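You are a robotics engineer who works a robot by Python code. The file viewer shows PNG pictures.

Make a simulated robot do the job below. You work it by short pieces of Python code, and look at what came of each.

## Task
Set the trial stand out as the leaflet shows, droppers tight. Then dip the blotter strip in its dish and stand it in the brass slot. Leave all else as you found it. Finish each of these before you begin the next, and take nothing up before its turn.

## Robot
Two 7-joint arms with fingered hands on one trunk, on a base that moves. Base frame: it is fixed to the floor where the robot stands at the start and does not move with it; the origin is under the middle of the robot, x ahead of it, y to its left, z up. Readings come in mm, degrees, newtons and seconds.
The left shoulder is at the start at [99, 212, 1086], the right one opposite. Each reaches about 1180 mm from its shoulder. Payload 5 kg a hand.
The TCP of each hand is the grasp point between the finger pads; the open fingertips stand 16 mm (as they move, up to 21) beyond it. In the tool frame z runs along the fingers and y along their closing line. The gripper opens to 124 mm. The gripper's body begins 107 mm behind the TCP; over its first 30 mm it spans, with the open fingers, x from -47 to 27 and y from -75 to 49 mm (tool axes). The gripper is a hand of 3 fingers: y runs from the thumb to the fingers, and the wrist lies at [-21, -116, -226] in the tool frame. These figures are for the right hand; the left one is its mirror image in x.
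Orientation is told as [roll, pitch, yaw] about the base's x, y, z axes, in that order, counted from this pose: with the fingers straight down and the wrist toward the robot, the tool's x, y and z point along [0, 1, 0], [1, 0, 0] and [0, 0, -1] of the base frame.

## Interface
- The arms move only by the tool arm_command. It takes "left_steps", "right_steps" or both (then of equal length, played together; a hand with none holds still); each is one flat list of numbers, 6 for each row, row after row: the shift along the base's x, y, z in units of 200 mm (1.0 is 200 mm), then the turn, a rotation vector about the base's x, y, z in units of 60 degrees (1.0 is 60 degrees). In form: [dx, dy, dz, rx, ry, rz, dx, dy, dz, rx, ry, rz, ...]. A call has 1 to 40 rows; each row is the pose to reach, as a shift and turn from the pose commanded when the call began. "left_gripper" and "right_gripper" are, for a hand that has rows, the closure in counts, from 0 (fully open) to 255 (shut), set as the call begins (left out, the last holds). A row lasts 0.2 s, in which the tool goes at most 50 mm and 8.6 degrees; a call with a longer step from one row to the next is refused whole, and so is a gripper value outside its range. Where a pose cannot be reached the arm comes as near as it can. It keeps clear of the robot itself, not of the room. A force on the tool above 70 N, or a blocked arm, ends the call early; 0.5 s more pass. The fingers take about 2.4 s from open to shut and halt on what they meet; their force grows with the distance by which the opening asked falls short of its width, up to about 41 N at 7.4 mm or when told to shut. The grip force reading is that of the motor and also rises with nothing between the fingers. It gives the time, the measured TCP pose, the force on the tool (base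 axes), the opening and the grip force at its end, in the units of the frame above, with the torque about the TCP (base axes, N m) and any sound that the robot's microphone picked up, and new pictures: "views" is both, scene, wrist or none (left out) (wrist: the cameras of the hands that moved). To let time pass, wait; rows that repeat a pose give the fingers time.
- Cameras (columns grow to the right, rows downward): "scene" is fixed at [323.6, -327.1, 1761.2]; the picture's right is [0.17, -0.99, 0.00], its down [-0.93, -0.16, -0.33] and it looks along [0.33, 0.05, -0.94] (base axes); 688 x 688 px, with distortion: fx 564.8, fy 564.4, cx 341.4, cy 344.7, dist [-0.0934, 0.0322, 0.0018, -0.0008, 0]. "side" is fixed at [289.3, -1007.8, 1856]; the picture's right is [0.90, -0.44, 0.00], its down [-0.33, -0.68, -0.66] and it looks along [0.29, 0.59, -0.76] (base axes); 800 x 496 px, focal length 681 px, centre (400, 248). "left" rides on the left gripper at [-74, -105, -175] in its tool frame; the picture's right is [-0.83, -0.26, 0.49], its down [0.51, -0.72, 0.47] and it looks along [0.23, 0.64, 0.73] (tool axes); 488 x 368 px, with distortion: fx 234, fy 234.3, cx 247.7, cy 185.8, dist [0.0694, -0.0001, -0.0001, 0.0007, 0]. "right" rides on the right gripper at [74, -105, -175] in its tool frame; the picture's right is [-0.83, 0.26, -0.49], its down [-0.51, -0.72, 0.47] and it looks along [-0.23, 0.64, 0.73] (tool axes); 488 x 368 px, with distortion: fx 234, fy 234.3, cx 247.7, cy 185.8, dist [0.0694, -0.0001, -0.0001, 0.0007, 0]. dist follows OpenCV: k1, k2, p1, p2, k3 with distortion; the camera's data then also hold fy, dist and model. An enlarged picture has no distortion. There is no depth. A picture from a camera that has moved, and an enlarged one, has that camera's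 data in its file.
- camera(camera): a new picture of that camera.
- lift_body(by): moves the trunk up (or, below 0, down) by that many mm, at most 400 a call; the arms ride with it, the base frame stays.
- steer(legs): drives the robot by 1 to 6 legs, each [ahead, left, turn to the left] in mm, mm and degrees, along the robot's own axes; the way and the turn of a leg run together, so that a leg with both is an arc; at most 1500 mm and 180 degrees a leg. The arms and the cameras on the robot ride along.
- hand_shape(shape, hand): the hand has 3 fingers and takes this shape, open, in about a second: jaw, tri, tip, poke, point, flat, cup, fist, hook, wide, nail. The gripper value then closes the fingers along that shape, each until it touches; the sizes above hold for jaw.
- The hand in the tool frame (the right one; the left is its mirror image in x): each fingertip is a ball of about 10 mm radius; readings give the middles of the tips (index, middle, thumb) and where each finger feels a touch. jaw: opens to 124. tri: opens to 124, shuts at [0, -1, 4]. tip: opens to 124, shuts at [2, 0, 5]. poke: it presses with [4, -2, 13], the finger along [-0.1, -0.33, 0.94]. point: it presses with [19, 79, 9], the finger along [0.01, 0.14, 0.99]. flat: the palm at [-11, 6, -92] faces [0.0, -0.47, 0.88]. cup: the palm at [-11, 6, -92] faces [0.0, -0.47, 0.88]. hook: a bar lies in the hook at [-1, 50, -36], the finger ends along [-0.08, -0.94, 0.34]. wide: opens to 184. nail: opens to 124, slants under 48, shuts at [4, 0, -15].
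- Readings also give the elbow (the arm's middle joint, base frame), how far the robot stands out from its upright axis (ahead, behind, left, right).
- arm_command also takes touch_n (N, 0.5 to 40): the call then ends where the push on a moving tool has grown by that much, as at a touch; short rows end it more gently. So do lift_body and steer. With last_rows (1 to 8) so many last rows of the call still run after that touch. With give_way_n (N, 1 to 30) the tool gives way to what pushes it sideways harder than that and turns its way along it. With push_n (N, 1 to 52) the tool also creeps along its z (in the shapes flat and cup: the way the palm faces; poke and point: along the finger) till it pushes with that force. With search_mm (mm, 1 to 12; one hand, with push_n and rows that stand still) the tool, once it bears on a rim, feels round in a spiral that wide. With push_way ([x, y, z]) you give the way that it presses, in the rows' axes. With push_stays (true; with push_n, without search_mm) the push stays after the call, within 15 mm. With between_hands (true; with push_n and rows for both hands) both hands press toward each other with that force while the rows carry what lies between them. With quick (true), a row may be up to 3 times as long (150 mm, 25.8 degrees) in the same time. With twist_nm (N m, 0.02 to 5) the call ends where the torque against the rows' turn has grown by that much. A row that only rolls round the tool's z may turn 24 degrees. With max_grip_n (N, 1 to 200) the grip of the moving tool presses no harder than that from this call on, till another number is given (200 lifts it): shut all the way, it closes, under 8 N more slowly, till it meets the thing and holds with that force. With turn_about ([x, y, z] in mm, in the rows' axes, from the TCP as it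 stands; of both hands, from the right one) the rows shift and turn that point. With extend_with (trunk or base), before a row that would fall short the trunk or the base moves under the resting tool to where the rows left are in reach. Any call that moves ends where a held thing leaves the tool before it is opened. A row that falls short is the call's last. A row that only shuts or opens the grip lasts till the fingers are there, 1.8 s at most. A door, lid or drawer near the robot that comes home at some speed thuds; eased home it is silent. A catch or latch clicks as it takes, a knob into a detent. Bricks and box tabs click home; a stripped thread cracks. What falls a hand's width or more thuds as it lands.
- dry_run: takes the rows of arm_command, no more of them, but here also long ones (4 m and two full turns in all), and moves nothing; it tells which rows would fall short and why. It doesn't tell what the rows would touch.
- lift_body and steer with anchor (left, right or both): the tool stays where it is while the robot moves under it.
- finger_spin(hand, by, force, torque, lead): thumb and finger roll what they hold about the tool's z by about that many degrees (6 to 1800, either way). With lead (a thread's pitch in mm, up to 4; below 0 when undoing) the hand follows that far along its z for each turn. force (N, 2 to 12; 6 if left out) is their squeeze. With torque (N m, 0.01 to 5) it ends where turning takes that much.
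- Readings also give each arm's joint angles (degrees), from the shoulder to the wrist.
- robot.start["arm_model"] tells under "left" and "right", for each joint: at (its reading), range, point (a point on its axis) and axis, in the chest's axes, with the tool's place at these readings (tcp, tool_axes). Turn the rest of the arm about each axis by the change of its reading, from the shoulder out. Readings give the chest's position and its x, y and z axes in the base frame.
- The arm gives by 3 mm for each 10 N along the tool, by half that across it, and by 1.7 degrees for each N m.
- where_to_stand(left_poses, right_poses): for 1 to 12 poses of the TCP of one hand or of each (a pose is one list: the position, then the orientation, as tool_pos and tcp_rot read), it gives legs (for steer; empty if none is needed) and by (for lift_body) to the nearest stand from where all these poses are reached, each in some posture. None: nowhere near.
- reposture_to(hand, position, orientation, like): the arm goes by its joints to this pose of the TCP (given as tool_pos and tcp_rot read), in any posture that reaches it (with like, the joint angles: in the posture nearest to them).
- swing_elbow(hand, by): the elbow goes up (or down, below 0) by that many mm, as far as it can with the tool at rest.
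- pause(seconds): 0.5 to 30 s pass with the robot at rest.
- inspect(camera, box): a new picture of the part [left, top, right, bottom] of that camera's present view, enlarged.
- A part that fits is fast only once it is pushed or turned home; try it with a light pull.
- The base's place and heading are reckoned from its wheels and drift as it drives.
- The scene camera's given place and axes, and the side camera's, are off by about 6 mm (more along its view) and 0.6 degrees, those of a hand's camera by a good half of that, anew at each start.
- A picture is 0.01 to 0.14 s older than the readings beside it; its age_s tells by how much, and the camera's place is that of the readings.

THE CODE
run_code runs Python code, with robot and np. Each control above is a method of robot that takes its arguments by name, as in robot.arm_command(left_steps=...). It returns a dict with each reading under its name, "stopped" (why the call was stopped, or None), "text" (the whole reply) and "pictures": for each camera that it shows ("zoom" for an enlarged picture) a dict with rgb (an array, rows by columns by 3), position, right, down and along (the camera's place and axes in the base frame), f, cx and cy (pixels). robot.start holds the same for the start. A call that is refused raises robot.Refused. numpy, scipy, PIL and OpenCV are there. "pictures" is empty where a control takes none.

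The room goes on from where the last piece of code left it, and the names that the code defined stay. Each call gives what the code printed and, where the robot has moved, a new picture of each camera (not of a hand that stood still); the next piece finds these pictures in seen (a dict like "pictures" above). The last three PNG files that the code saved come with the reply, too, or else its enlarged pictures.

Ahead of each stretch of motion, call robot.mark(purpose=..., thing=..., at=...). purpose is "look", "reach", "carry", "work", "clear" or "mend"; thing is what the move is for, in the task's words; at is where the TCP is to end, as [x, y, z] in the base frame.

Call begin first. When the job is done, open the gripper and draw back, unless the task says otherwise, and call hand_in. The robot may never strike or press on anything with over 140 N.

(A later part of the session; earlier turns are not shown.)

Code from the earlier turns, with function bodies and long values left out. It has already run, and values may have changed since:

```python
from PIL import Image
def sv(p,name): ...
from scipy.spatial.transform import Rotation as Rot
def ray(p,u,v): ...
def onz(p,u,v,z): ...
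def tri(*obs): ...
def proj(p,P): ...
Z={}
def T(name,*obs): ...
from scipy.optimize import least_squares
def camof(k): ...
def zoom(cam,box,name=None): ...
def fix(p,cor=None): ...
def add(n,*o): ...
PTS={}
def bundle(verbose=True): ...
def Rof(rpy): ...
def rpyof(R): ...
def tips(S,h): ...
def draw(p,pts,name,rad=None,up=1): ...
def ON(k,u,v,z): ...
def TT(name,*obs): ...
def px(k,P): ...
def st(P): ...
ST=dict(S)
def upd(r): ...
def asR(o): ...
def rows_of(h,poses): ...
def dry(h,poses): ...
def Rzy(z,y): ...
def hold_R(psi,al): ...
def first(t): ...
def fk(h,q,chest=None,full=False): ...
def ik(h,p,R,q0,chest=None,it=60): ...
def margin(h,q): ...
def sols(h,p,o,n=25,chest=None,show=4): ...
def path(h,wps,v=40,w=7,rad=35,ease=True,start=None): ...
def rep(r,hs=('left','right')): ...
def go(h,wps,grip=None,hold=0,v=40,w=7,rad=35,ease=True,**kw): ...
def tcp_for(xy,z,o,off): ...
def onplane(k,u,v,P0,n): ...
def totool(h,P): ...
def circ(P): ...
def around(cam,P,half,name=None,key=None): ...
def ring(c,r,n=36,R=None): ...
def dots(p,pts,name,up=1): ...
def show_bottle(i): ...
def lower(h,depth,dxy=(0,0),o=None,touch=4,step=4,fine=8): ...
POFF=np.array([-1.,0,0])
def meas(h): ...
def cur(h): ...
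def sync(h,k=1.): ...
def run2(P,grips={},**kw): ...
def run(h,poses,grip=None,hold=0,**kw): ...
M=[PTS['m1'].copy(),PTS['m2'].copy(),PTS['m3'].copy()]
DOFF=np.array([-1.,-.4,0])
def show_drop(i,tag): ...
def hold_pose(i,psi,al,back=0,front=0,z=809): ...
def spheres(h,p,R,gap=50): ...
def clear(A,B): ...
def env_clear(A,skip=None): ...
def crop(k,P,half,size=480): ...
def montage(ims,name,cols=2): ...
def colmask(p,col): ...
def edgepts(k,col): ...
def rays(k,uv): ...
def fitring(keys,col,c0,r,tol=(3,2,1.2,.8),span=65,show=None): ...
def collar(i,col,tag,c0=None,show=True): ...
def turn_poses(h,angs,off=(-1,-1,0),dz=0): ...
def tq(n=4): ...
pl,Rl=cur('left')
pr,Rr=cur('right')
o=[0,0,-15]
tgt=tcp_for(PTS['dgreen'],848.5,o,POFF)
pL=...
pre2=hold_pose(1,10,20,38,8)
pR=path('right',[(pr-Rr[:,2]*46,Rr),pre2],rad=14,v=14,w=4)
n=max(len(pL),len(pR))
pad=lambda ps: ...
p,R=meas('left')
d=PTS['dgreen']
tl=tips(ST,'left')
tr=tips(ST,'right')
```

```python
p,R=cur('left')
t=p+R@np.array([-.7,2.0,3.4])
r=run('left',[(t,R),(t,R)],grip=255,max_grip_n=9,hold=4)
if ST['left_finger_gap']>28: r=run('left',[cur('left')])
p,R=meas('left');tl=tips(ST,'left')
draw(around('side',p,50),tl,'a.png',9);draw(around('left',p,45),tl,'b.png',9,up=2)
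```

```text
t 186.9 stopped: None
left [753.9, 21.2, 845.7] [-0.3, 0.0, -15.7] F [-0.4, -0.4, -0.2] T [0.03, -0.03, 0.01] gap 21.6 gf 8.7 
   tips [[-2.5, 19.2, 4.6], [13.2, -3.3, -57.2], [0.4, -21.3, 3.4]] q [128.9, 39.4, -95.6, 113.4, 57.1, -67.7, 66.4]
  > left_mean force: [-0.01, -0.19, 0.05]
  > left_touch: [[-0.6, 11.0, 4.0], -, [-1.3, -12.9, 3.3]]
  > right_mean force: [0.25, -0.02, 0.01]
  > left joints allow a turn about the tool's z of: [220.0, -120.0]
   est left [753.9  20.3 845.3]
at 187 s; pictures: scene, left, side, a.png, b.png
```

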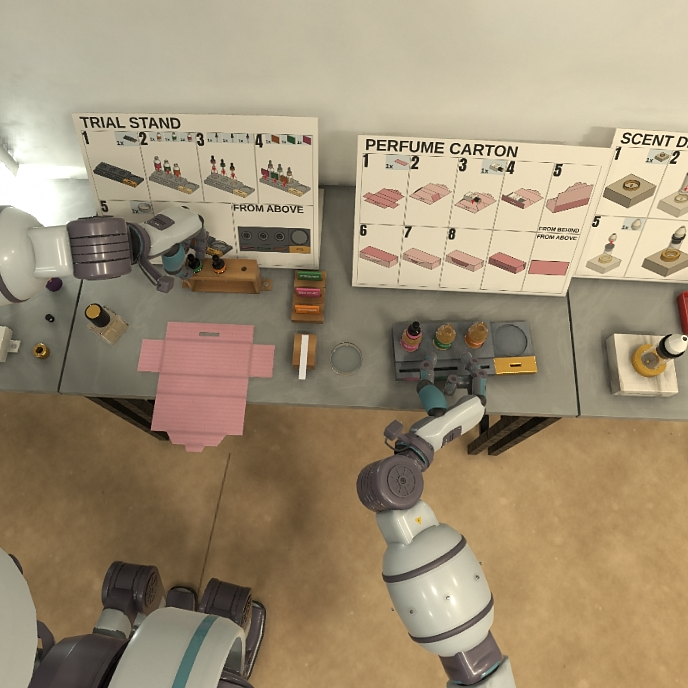

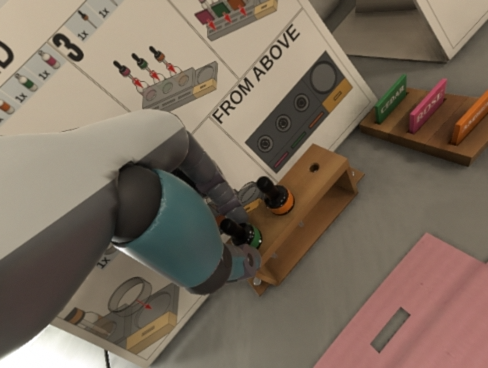

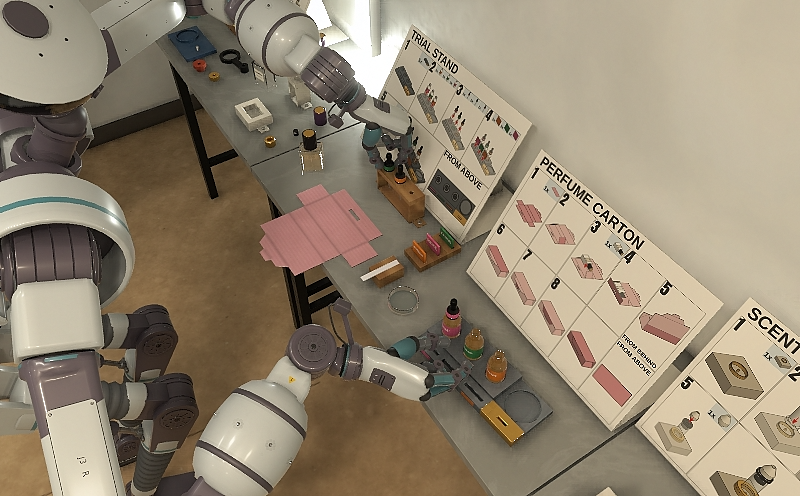

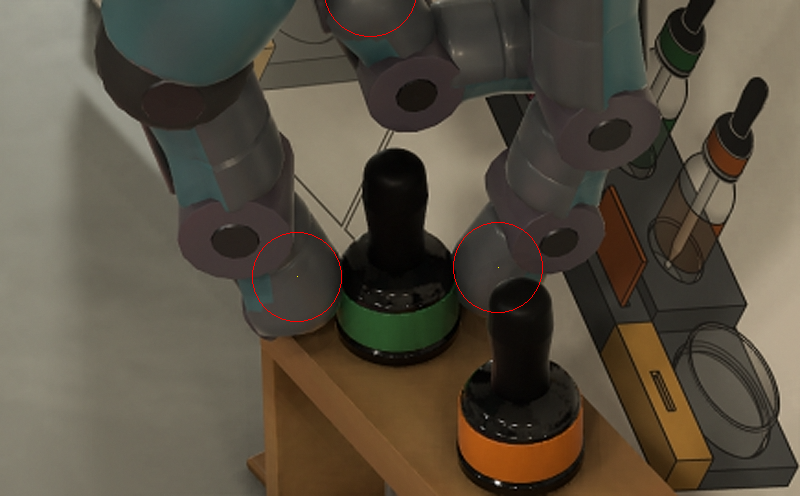

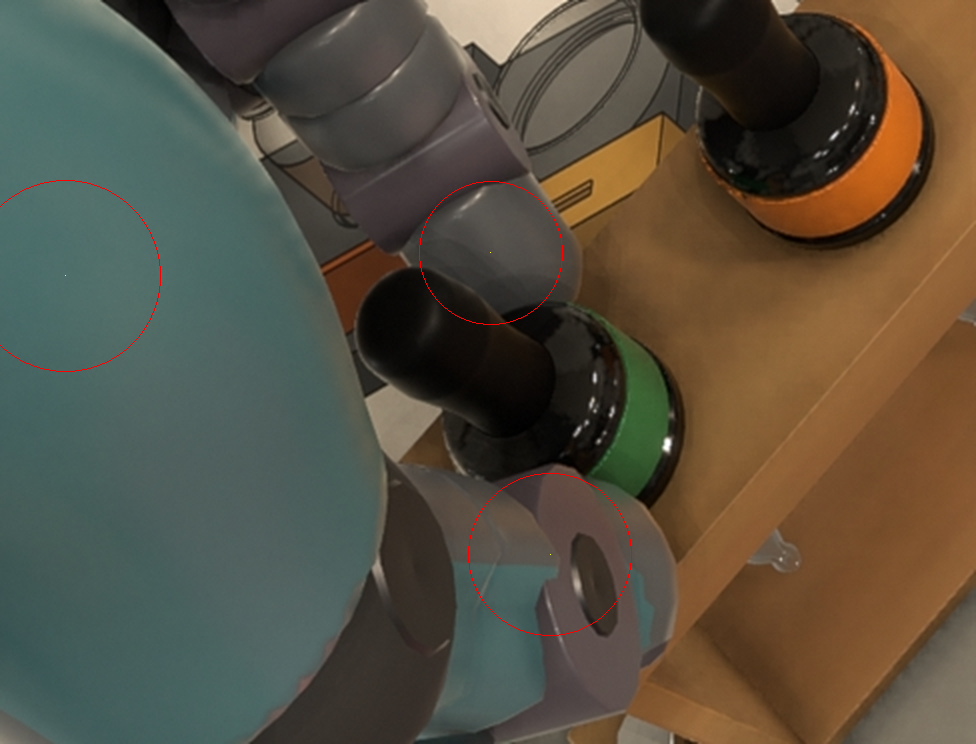

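```python
p,R=cur('left');dz=15;o=[0,0,-18]
tgt=tcp_for(M[1],852+62+dz+4,o,DOFF)
pL=path('left',[(p+[0,0,78],R)],v=16,ease=False)
pL+=path('left',[(p+[-28,-15,122],[0,0,-16]),(tgt+[8,50,42],[0,0,-20]),(tgt+[0,0,30],o),(tgt,o)],rad=[25,30,12,0],start=pL[-1])
fin2=hold_pose(1,11,20,0,8);fin2=(fin2[0]+[-.3,1.4,0],fin2[1])
pR=path('right',[fin2],v=8)
n=len(pL);pR=[cur('right')]*6+pR;pad=lambda ps:ps+[ps[-1]]*(n-len(ps))
print(len(pL),len(pR),np.array([clear(spheres('left',*a,22),spheres('right',*b,38)) for a,b in zip(pad(pL),pad(pR))]))
low=[(tgt-[0,0,80],o)];print(clear(spheres('left',low[0][0],Rof(o),22),spheres('right',*fin2,28)))
print(first(robot.dry_run(left_steps=rows_of('left',pL+low),right_steps=rows_of('right',pad(pR)+[fin2]))['text']))
robot.mark(purpose='carry',thing='green dropper',at=(tgt-[0,0,78]).tolist())
r=run2({'left':pL,'right':pR},{'right':178})
draw(around('side',M[1]+[-10,0,-30],75),tips(ST,'right'),'a.png',9);dots(around('left',M[1]+[-10,0,-30],75),[],'b.png',2)
```

```text
21 13 [349.9 353.5 357.6 362.3 367.5 366.  361.2 333.7 302.6 273.2 246.3 222.3 199.5 172.7 150.  132.8 123.  119.9 118.1 100.8  90.6]
19.723996708206982
every row is in reach
t 191.6 stopped: None
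left [700.5, -456.5, 932.0] [-0.2, 0.2, -18.3] F [1.1, -0.8, 0.0] T [0.0, -0.01, -0.01] gap 20.7 gf 9.1 
   tips [[-1.8, 17.6, 5.5], [11.4, -2.2, -71.3], [0.7, -21.1, 3.4]] q [135.4, -16.7, -92.3, 70.7, 65.1, -76.0, 73.7]
right [685.5, -458.4, 810.3] [69.9, 0.0, -79.5] F [-0.4, -0.4, -0.2] T [0.0, 0.0, 0.0] gap 37.1 gf 0.1 
   tips [[1.1, 28.2, 5.0], [-13.3, -4.3, -56.2], [0.4, -28.2, 3.4]] q [21.9, 52.7, 0.1, 130.6, -14.3, -65.3, 146.6]
  > left_touch: [[-1.7, 10.9, 4.0], -, [-0.8, -13.3, 3.3]]
  > left joints allow a turn about the tool's z of: [100.0, -20.0]
  > right joints allow a turn about the tool's z of: [100.0, -160.0]
   est left [ 699.8 -455.9  932.7]
   est right [ 686.2 -457.7  810.5]
at 192 s; pictures: scene, right, left, side, a.png, b.png
```

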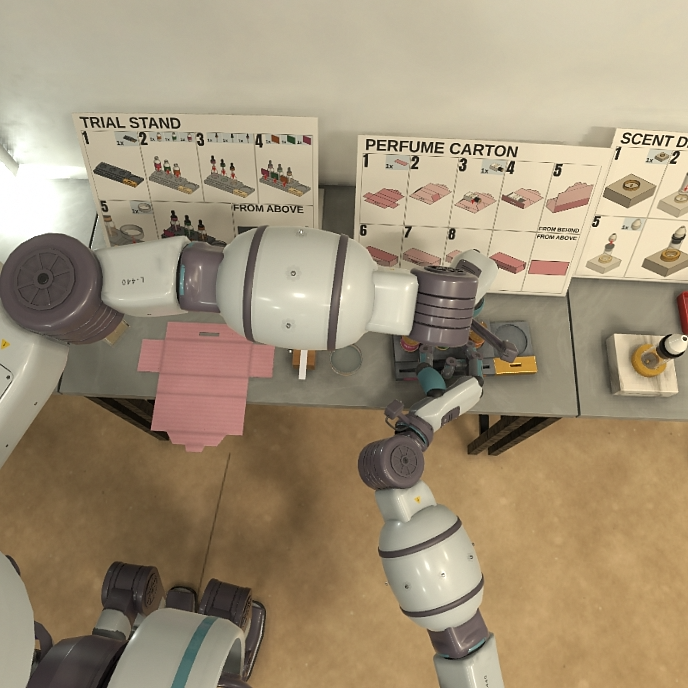

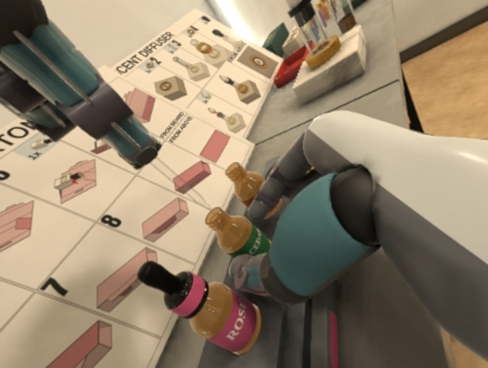

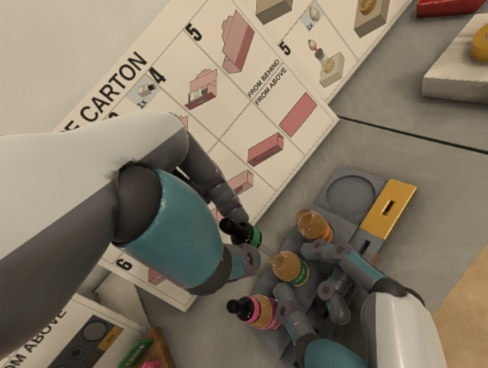

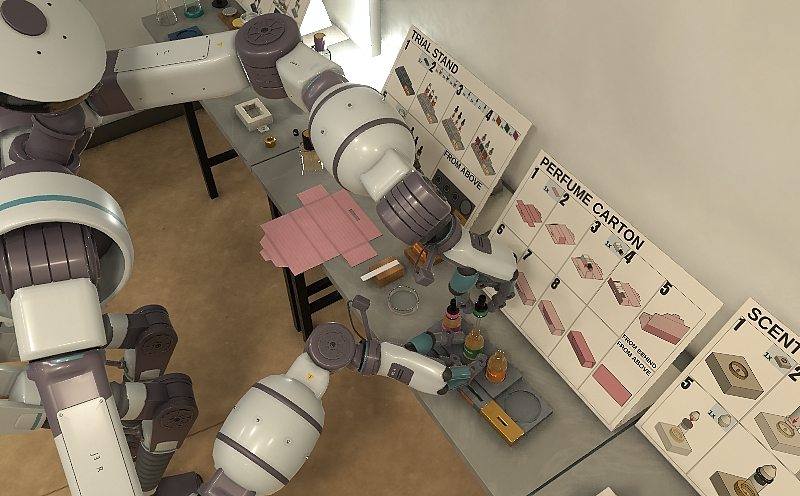

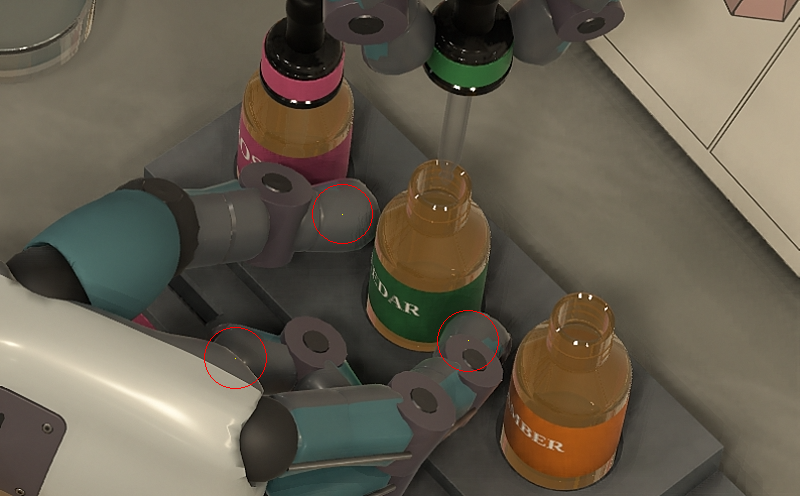

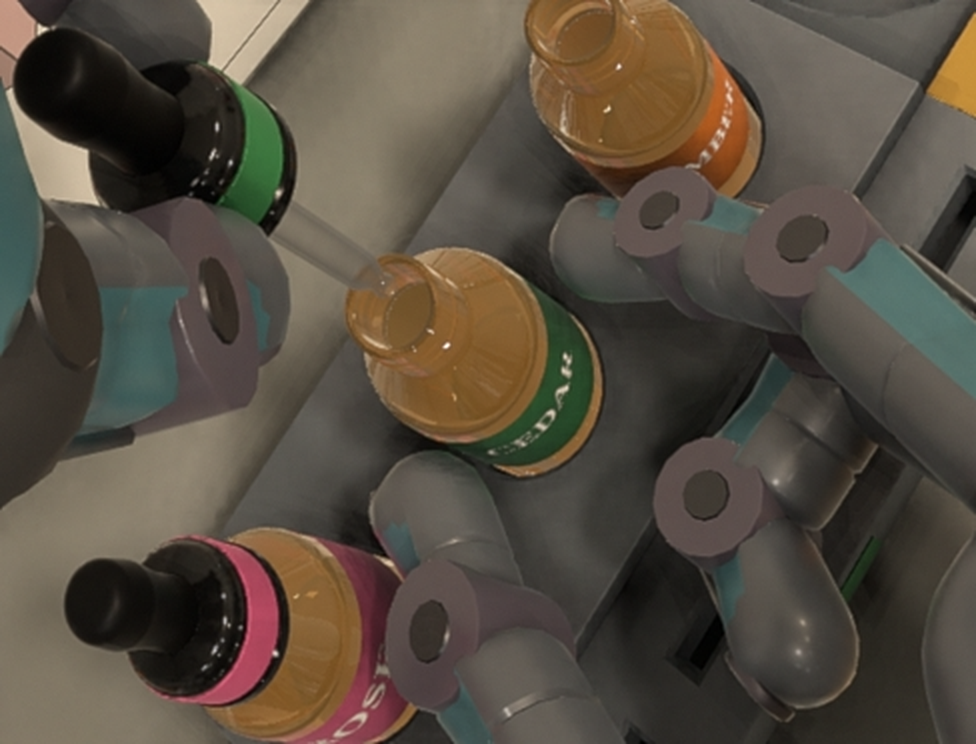

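```python
def show_drop(i,tag):
    c=M[i]+[0,0,35]
    around('side',c,75,'a.png','sd_'+tag);dots(around('right',c-[0,0,15],45,None,'r_'+tag),[],'b.png',2);dots(around('left',c-[0,0,5],50,None,'l_'+tag),[],'c.png',2)
show_drop(1,'dg1')
p,R=meas('left');c=p+R@np.array([-1,-.8,0])
print(c,fitring(['sd_dg1','l_dg1'],'green',c-[0,0,12],12.5,tol=(2,1.5,1,.8)),fitring(['sd_dg1','l_dg1'],'green',[*M[1][:2],817.5],16.9,tol=(2,1.2,.8,.8)))
```

```text
[ 699.4 -457.2  932. ] (array([ 699.9, -457.3,  919.4]), [74, 71], 0.3) (array([ 698.5, -456.6,  819.2]), [89, 47], 0.19)
at 192 s; pictures: a.png, b.png, c.png
```

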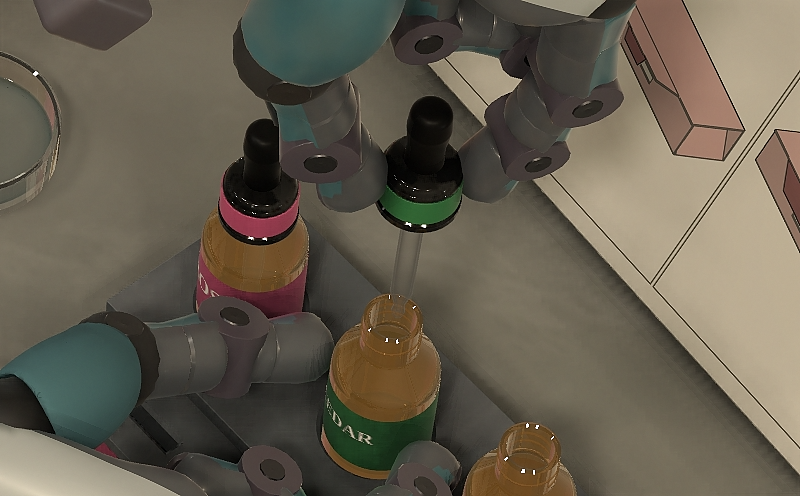

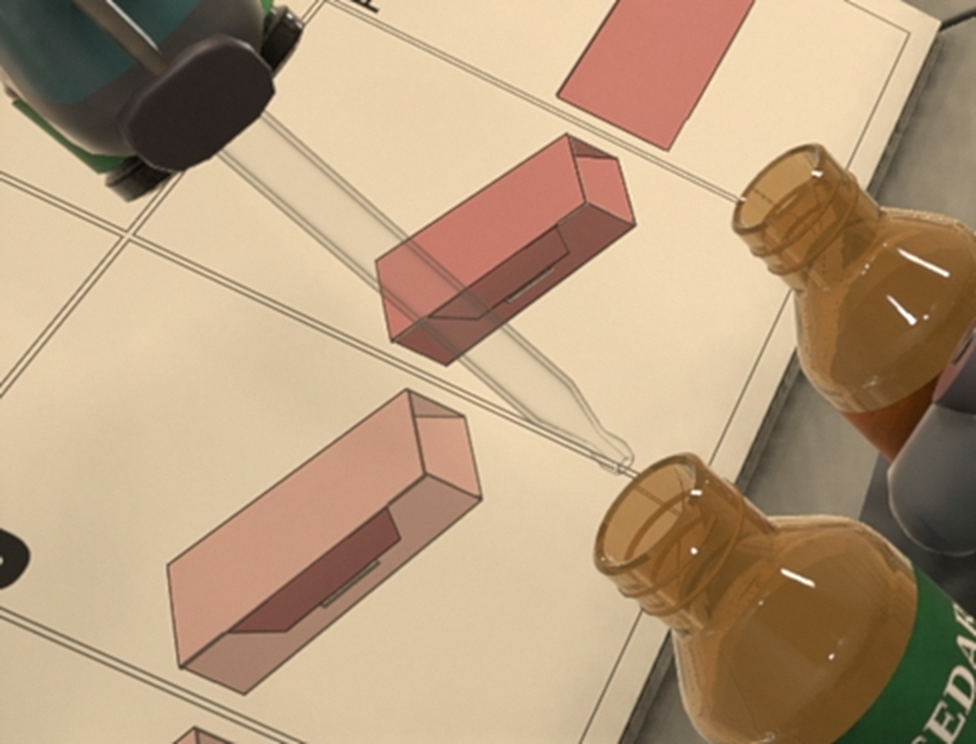

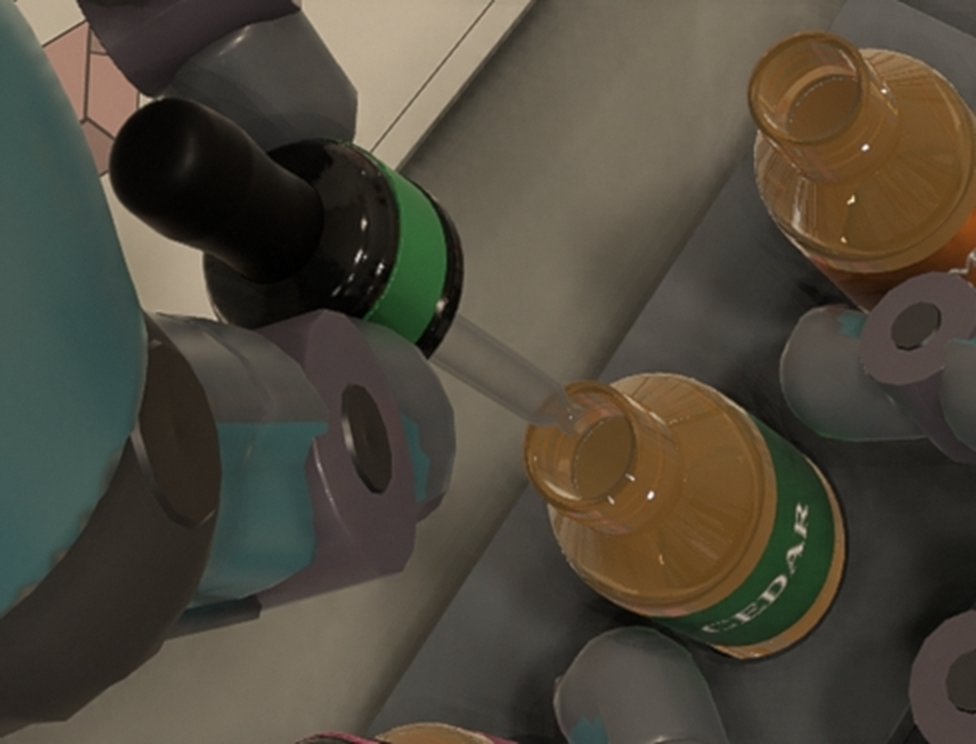

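```python
tip=TT('tip',('sd_dg1',400,307),('r_dg1',617/2,457/2),('l_dg1',578/2,424/2))
mo=TT('mouth',('sd_dg1',393,319),('r_dg1',648/2,513/2),('l_dg1',583/2,445/2))
p,R=cur('left');dxy=np.array([-1.3,1.2,0])
r=run('left',[(p+dxy+[0,0,-d],R) for d in (4,13,25,38,50,58,63)])
ks=collar(1,'green','h2a')
c=meas('left')[0]
print(fitring(ks,'green',[*M[1][:2],c[2]-12.5],12.5,tol=(2,1.5,1,.8)),fitring(ks,'green',[*M[1][:2],819],16.9,tol=(2,1.2,.8,.8)))
dots(around('right',M[1],35),[],'b.png',2)
```

```text
tip [ 699.8 -457.5  853.4] [2.6 2.8 0.2]
mouth [ 700.3 -455.1  845.1] [1.6 2.4 1. ]
t 193.4 stopped: None
left [699.0, -454.8, 866.6] [-0.2, 0.2, -18.4] F [-0.3, -0.2, -0.9] T [-0.01, -0.03, 0.01] gap 20.6 gf 9.2 
   tips [[-1.8, 17.6, 5.5], [11.4, -2.2, -71.3], [-0.9, -21.3, 4.3]] q [128.9, -16.4, -93.0, 71.7, 58.5, -75.7, 75.1]
  > left_touch: [[-1.8, 10.5, 3.7], -, [-1.1, -12.9, 3.2]]
  > left joints allow a turn about the tool's z of: [100.0, -20.0]
   est left [ 698.6 -454.7  868.8]
(array([ 697.8, -457.2,  857.2]), [89, 42], 0.38) (array([ 695.4, -460.7,  827.4]), [115, 27], 0.25)
at 193 s; pictures: scene, left, side, a.png, b.png
```

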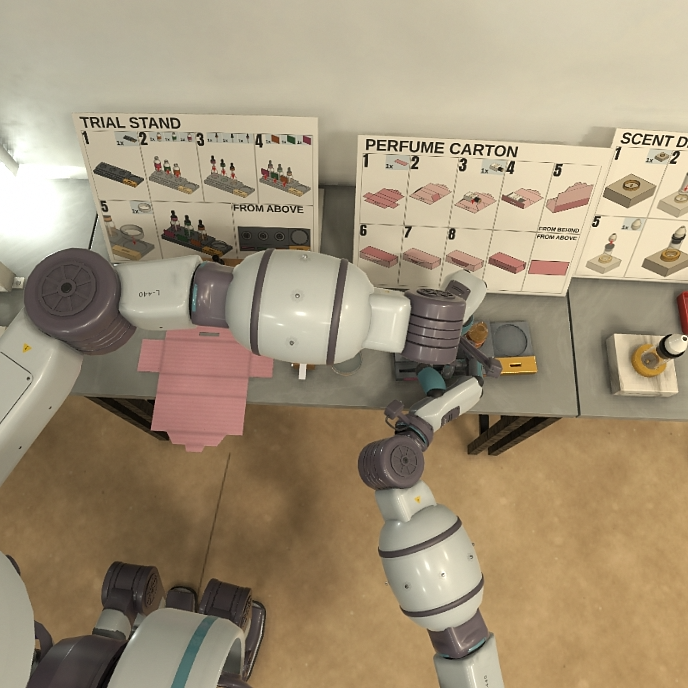

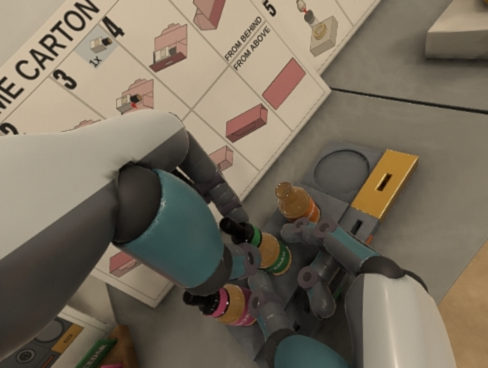

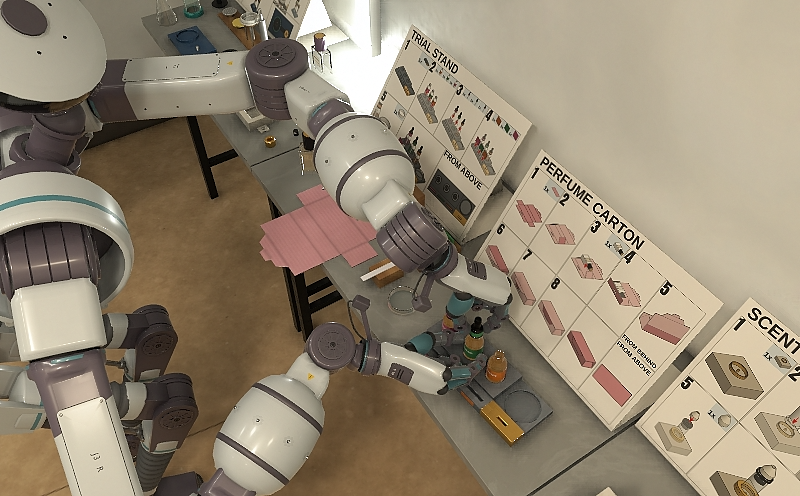

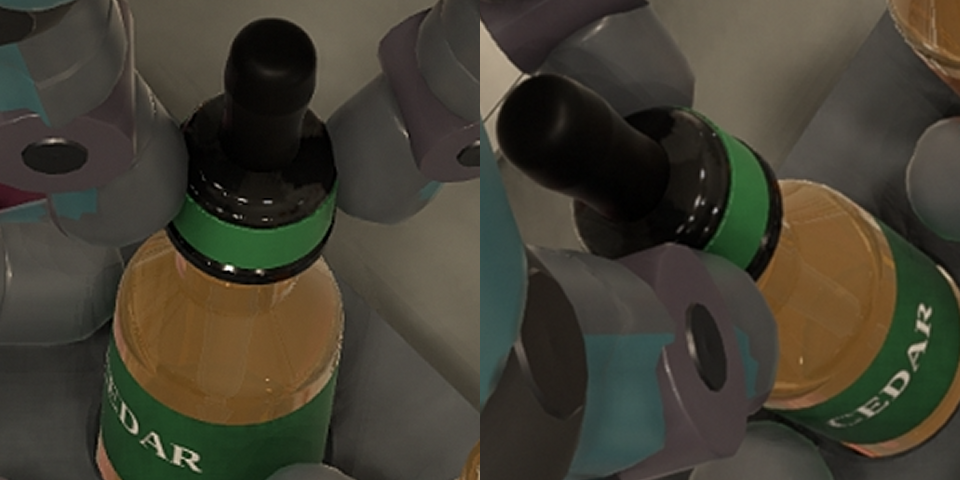

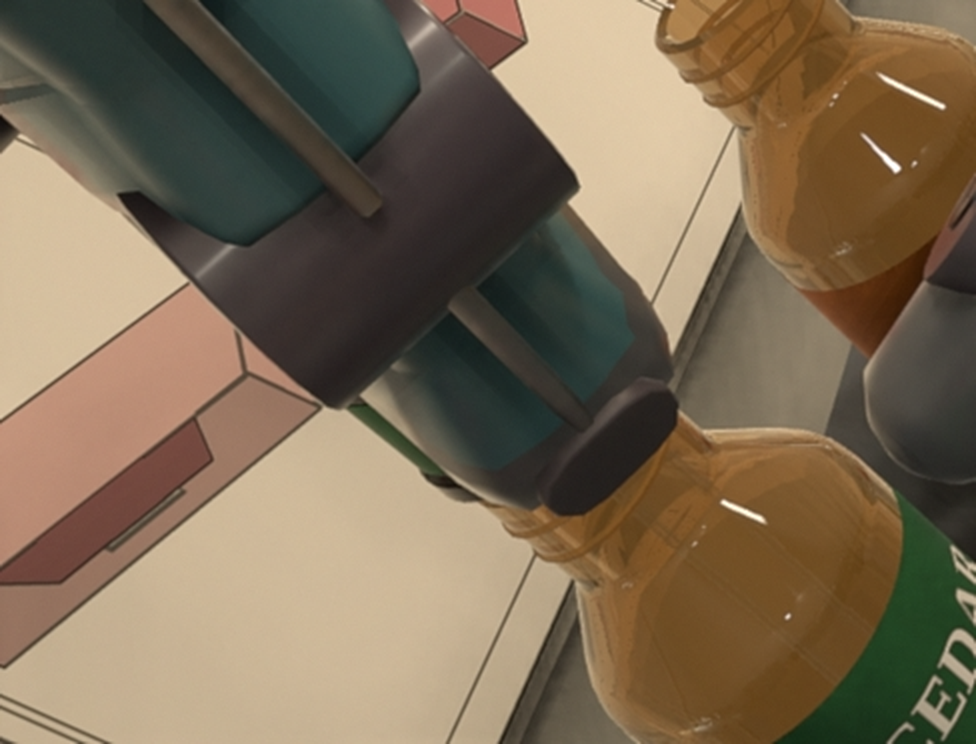

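```python
p,R=cur('left')
r=run('left',[(p+[-.2,0,-d],R) for d in (2,4,6,8,10,12,14,16,18)],touch_n=2.5)
zt_=meas('left')[0][2]
if zt_<860:
    robot.mark(purpose='reach',thing='cedar bottle (to hold it still)',at=(cur('right')[0]+[5,1,0]).tolist())
    pr,Rr=cur('right');f=np.array([np.cos(np.radians(11)),np.sin(np.radians(11)),0])
    r=run('right',[(pr+f*2.5,Rr),(pr+f*5,Rr)],grip=255,max_grip_n=36,hold=3)
    print('left',ST['left_wrist_force'])
ks=collar(1,'green','h2b')
dots(around('left',M[1]+[-10,0,-30],75),[],'b.png',2)
```

```text
t 194.8 stopped: stopped in row 5 (left hand): the force on the tool changed by as much as was asked; the commanded pose now lies on the row's line, as far along as the tool got
left [698.5, -453.6, 864.6] [-0.3, 0.1, -18.3] F [-0.9, -1.0, 1.6] T [0.03, 0.0, 0.01] gap 20.6 gf 8.7 
   tips [[-1.8, 17.6, 5.5], [11.4, -2.2, -71.3], [-0.9, -21.3, 4.3]] q [128.5, -16.2, -93.0, 72.2, 58.1, -75.7, 75.4]
  > left_touch: [[-2.4, 11.1, 4.0], -, [-1.5, -13.4, 2.6]]
  > left joints allow a turn about the tool's z of: [100.0, -20.0]
  > stopped in row 5 (left hand): the force on the tool changed by as much as was asked; the commanded pose now lies on the row's line, as far along as the tool got
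   est left [ 698.5 -453.6  864.6]
at 195 s; pictures: scene, left, side, a.png, b.png
```

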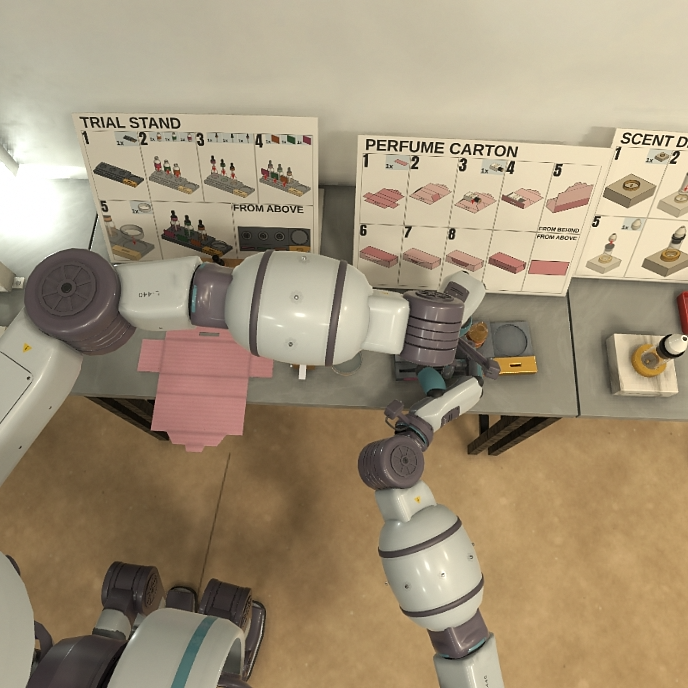

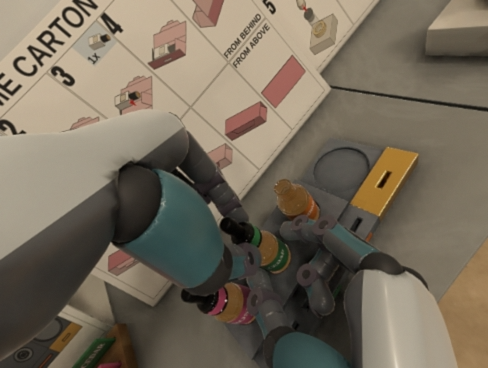

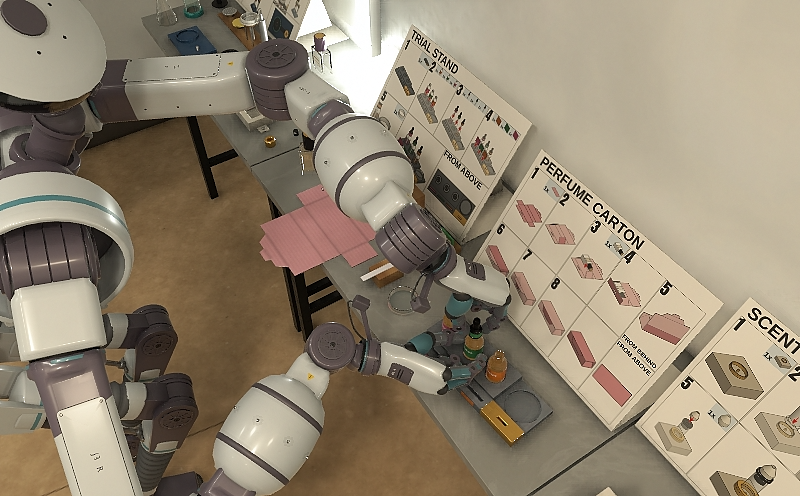

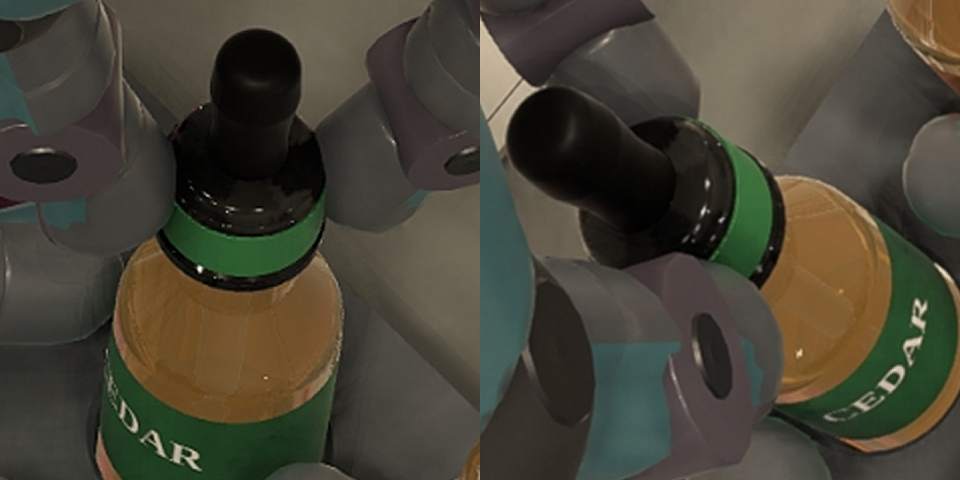

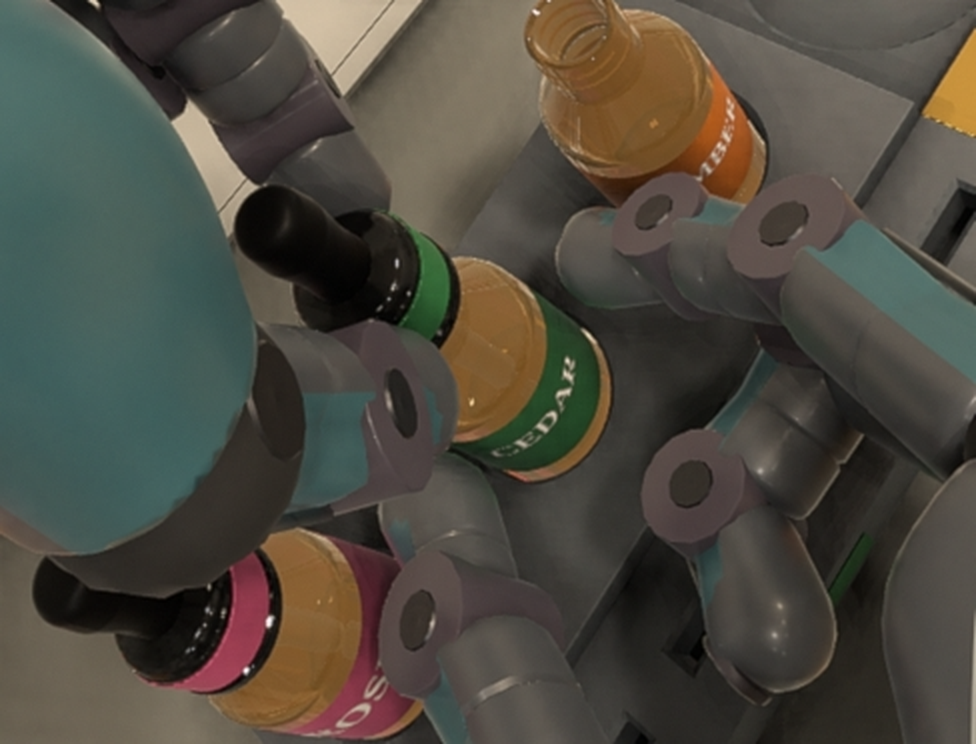

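```python
robot.mark(purpose='carry',thing='green dropper',at=[698.5,-455.6,856.5])
p,R=cur('left')
r=run('left',[(p+[0,-1.2,.5],R),(p+[0,-2.0,0],R)]+[(p+[0,-2.0,-d],R) for d in (2,4,6,8,10,12,14)],touch_n=2.5)
zt_=meas('left')[0][2]
ks=collar(1,'green','h2b')
```

```text
t 196.3 stopped: stopped in row 5 (left hand): the force on the tool changed by as much as was asked; the commanded pose now lies on the row's line, as far along as the tool got
left [698.5, -457.2, 864.4] [-0.2, 0.1, -18.4] F [0.4, 0.3, 1.3] T [0.01, -0.03, -0.01] gap 20.6 gf 9.0 
   tips [[-1.8, 17.6, 5.5], [11.4, -2.2, -71.3], [-0.9, -21.3, 4.3]] q [128.3, -16.6, -92.9, 71.8, 57.8, -75.8, 75.4]
  > left_touch: [[-3.0, 10.7, 4.0], -, [-0.8, -12.8, 3.2]]
  > left joints allow a turn about the tool's z of: [100.0, -20.0]
  > stopped in row 5 (left hand): the force on the tool changed by as much as was asked; the commanded pose now lies on the row's line, as far along as the tool got
   est left [ 698.5 -457.2  864.4]
at 196 s; pictures: scene, side, a.png
```

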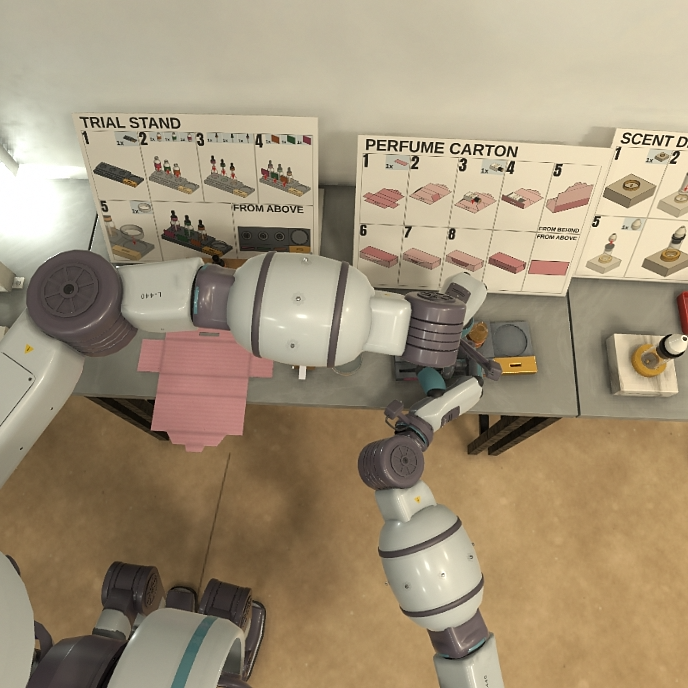

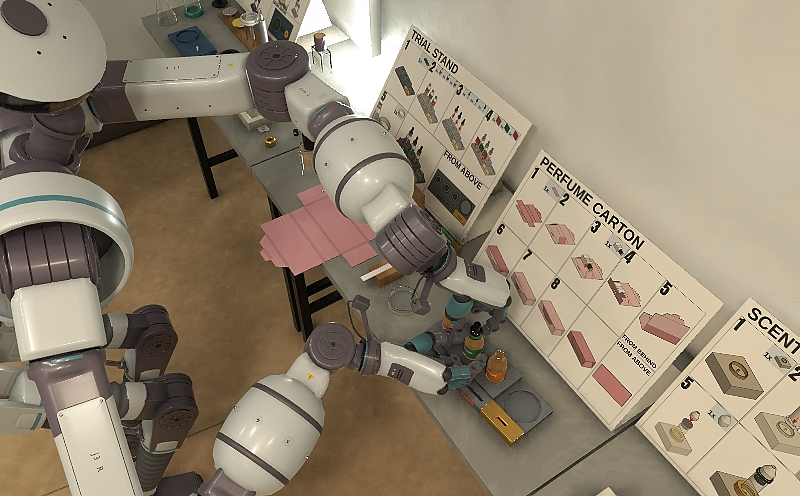

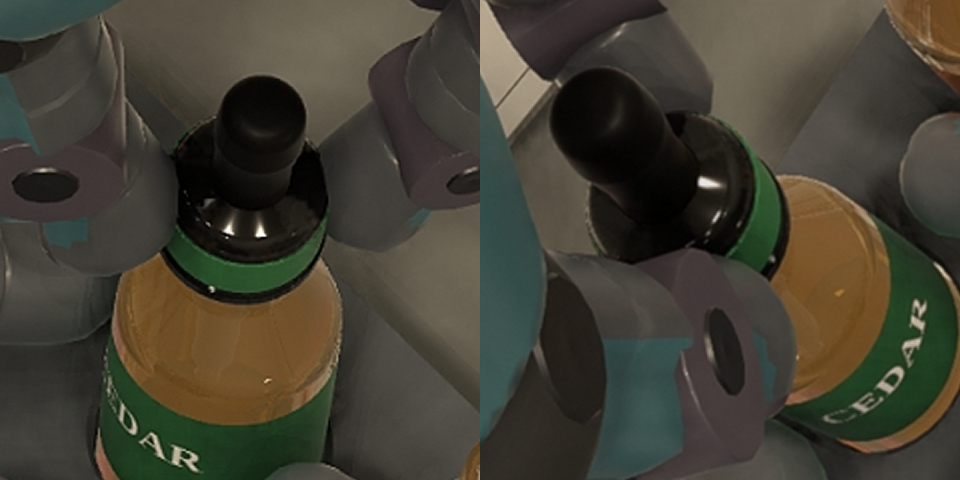

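```python
def unc(k,P,half,u,v,size=480):
    q=fix(Z[k]);u0,v0=proj(q,P);r=half*q['f']/np.linalg.norm(np.array(P)-q['position'])
    return (k,u0-r+(u+.5)*2*r/size-.5,v0-r+(v+.5)*2*r/size-.5)
P=M[1]+[0,0,-8]
b=TT('bulb now',unc('sd_h2b',P,36,262,116),unc('l_h2b',P,36,124,122))
b0_=TT('bulb before',unc('sd_h2a',P,36,270,62),unc('l_h2a',P,36,68,124))
c1=TT('collar base now',unc('sd_h2b',P,36,243,234),unc('l_h2b',P,36,222,198))
c0=TT('collar base before',unc('sd_h2a',P,36,248,215),unc('l_h2a',P,36,216,196))
dots(around('right',M[1],35,None,'r_h2b'),[],'b.png',2);around('side',M[1],30,'a.png','sd_h2c');dots(around('left',M[1],30,None,'l_h2c'),[],'c.png',2)
```

```text
bulb now [ 694.6 -462.7  886.7] [0.1 0.1]
bulb before [ 698.6 -457.3  890.2] [0.1 0.1]
collar base now [ 695.6 -461.6  856.7] [1.5 1.5]
collar base before [ 696.4 -460.8  858.5] [0.6 0.6]
at 196 s; pictures: b.png, a.png, c.png
```

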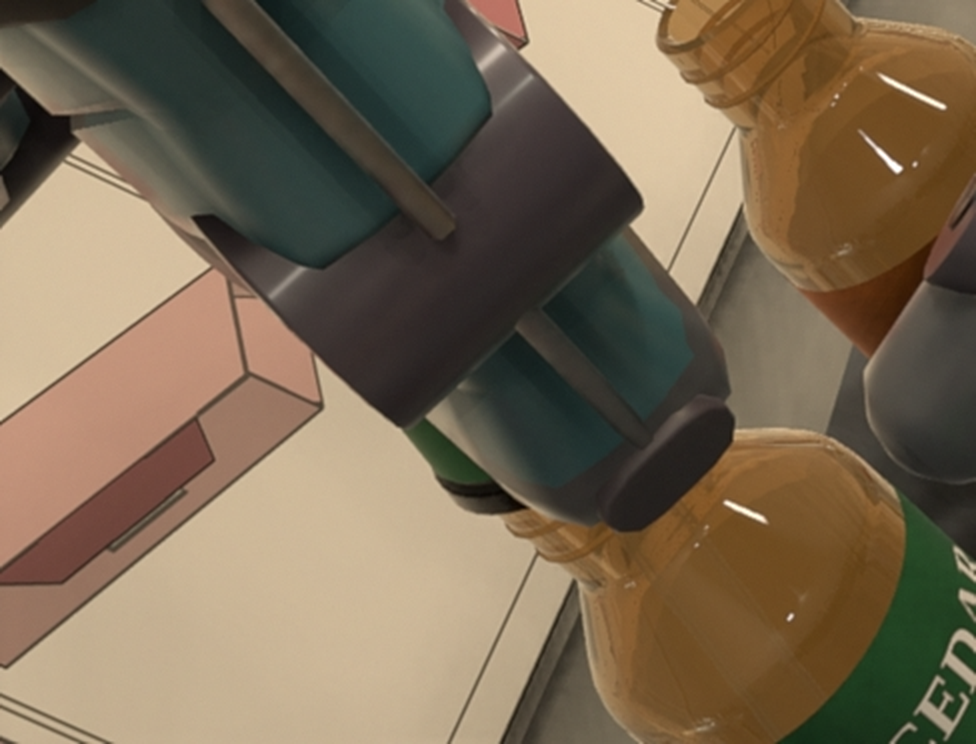

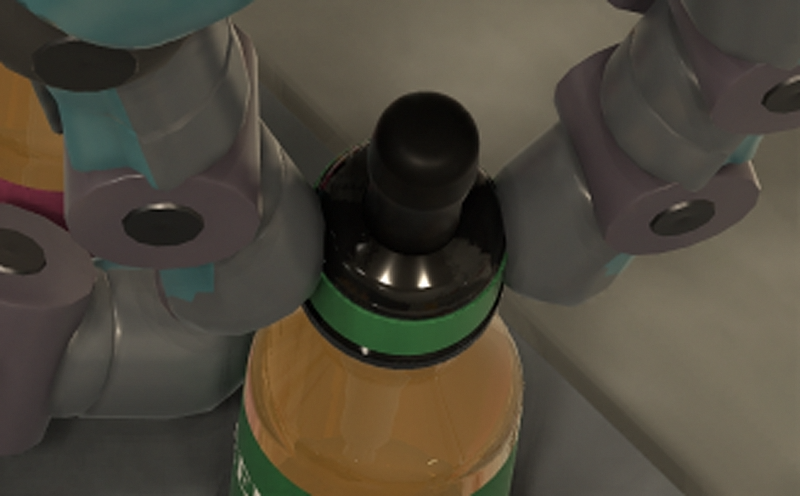

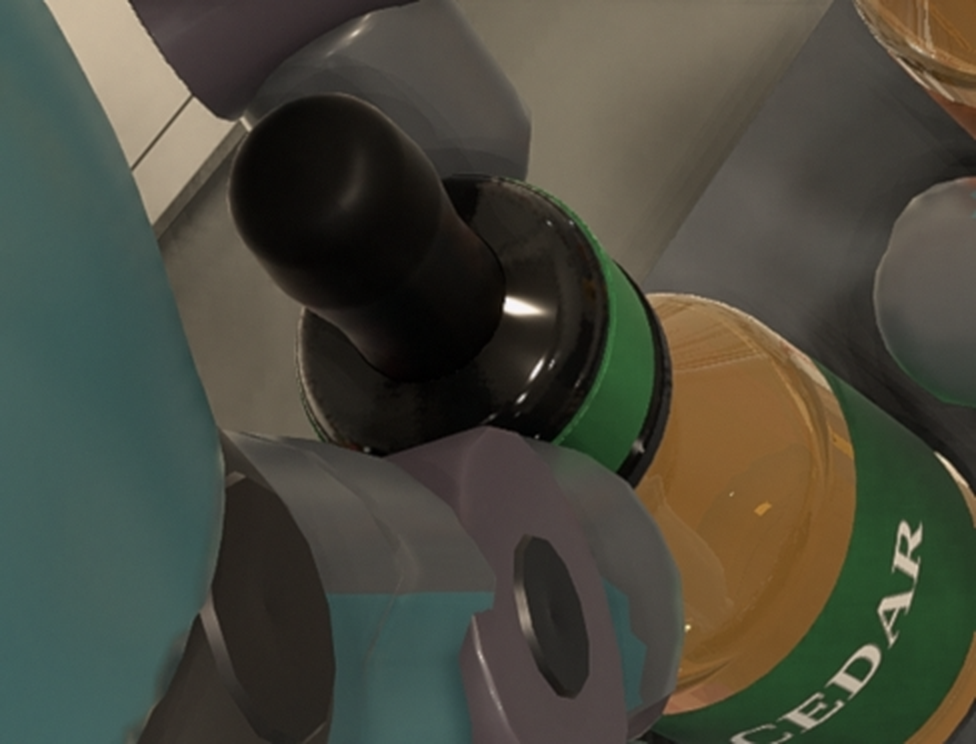

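```python
def fitcyl(keys,col,c0,ax0,hs,r,tol=(2,1.3,.8,.6),span=70,bulb=None,axw=.0):
    x=np.r_[c0,ax0[0],ax0[1]];x0=x.copy();E=[rays(k,edgepts(k,col)) for k in keys]
    def un(x): a=np.array([x[3],x[4],1.]);return x[:3],a/np.linalg.norm(a)
    def rr(x,h,o,d):
        c,a=un(x);c=c+a*h;X=o+d*(((c-o)@a)/(d@a))[:,None];w=X-c;n=np.linalg.norm(w,axis=1)
        t=o-c;t=t-a*(t@a);t/=np.linalg.norm(t);return n-r,(w@t)/n
    for t in tol:
        sel=[]
        for h in hs:
            for o,d in E:
                e,cs=rr(x,h,o,d);s=(abs(e)<t)&(cs>np.cos(np.radians(span)));sel.append((h,o,d[s]))
        def f(x):
            c,a=un(x);ex=[] if bulb is None else (c+a*bulb[1]-bulb[0])*3
            return np.r_[np.concatenate([rr(x,*s)[0] for s in sel]),(x-x0)[:3]*.02,(x-x0)[3:]*axw,ex]
        s=least_squares(f,x,loss='soft_l1',f_scale=.3);x=s.x
    return un(x)+([len(q[2]) for q in sel],round(float(np.std(s.fun)),2))
ks=['sd_h2c','l_h2c']
cc,aa,n,e=fitcyl(ks,'green',np.array([698.3,-455.8,850.]),[-.08,-.15],[2.3,11.3],12.4,bulb=(b,37.5));print(cc,aa*100,n,e)
lab=fitring(['sd_h2b','l_h2b'],'green',[698.8,-455.8,817.5],16.9,tol=(1.2,.8,.8));print(lab)
Ra=Rot.align_vectors([aa],[[0,0,1]])[0].as_matrix()
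m=ring(cc+aa*2.3,12.4,R=Ra)+ring(cc+aa*11.3,12.4,R=Ra)+ring(lab[0],16.9)
dots(Z[ks[0]],m,'a.png');dots(Z[ks[1]],m,'b.png',2)
```

```text
[ 698.6 -456.7  849.9] [-10.5 -15.9  98.2] [150, 60, 148, 82] 0.26
(array([ 699.2, -455.3,  817. ]), [108, 73], 0.16)
at 196 s; pictures: a.png, b.png
```

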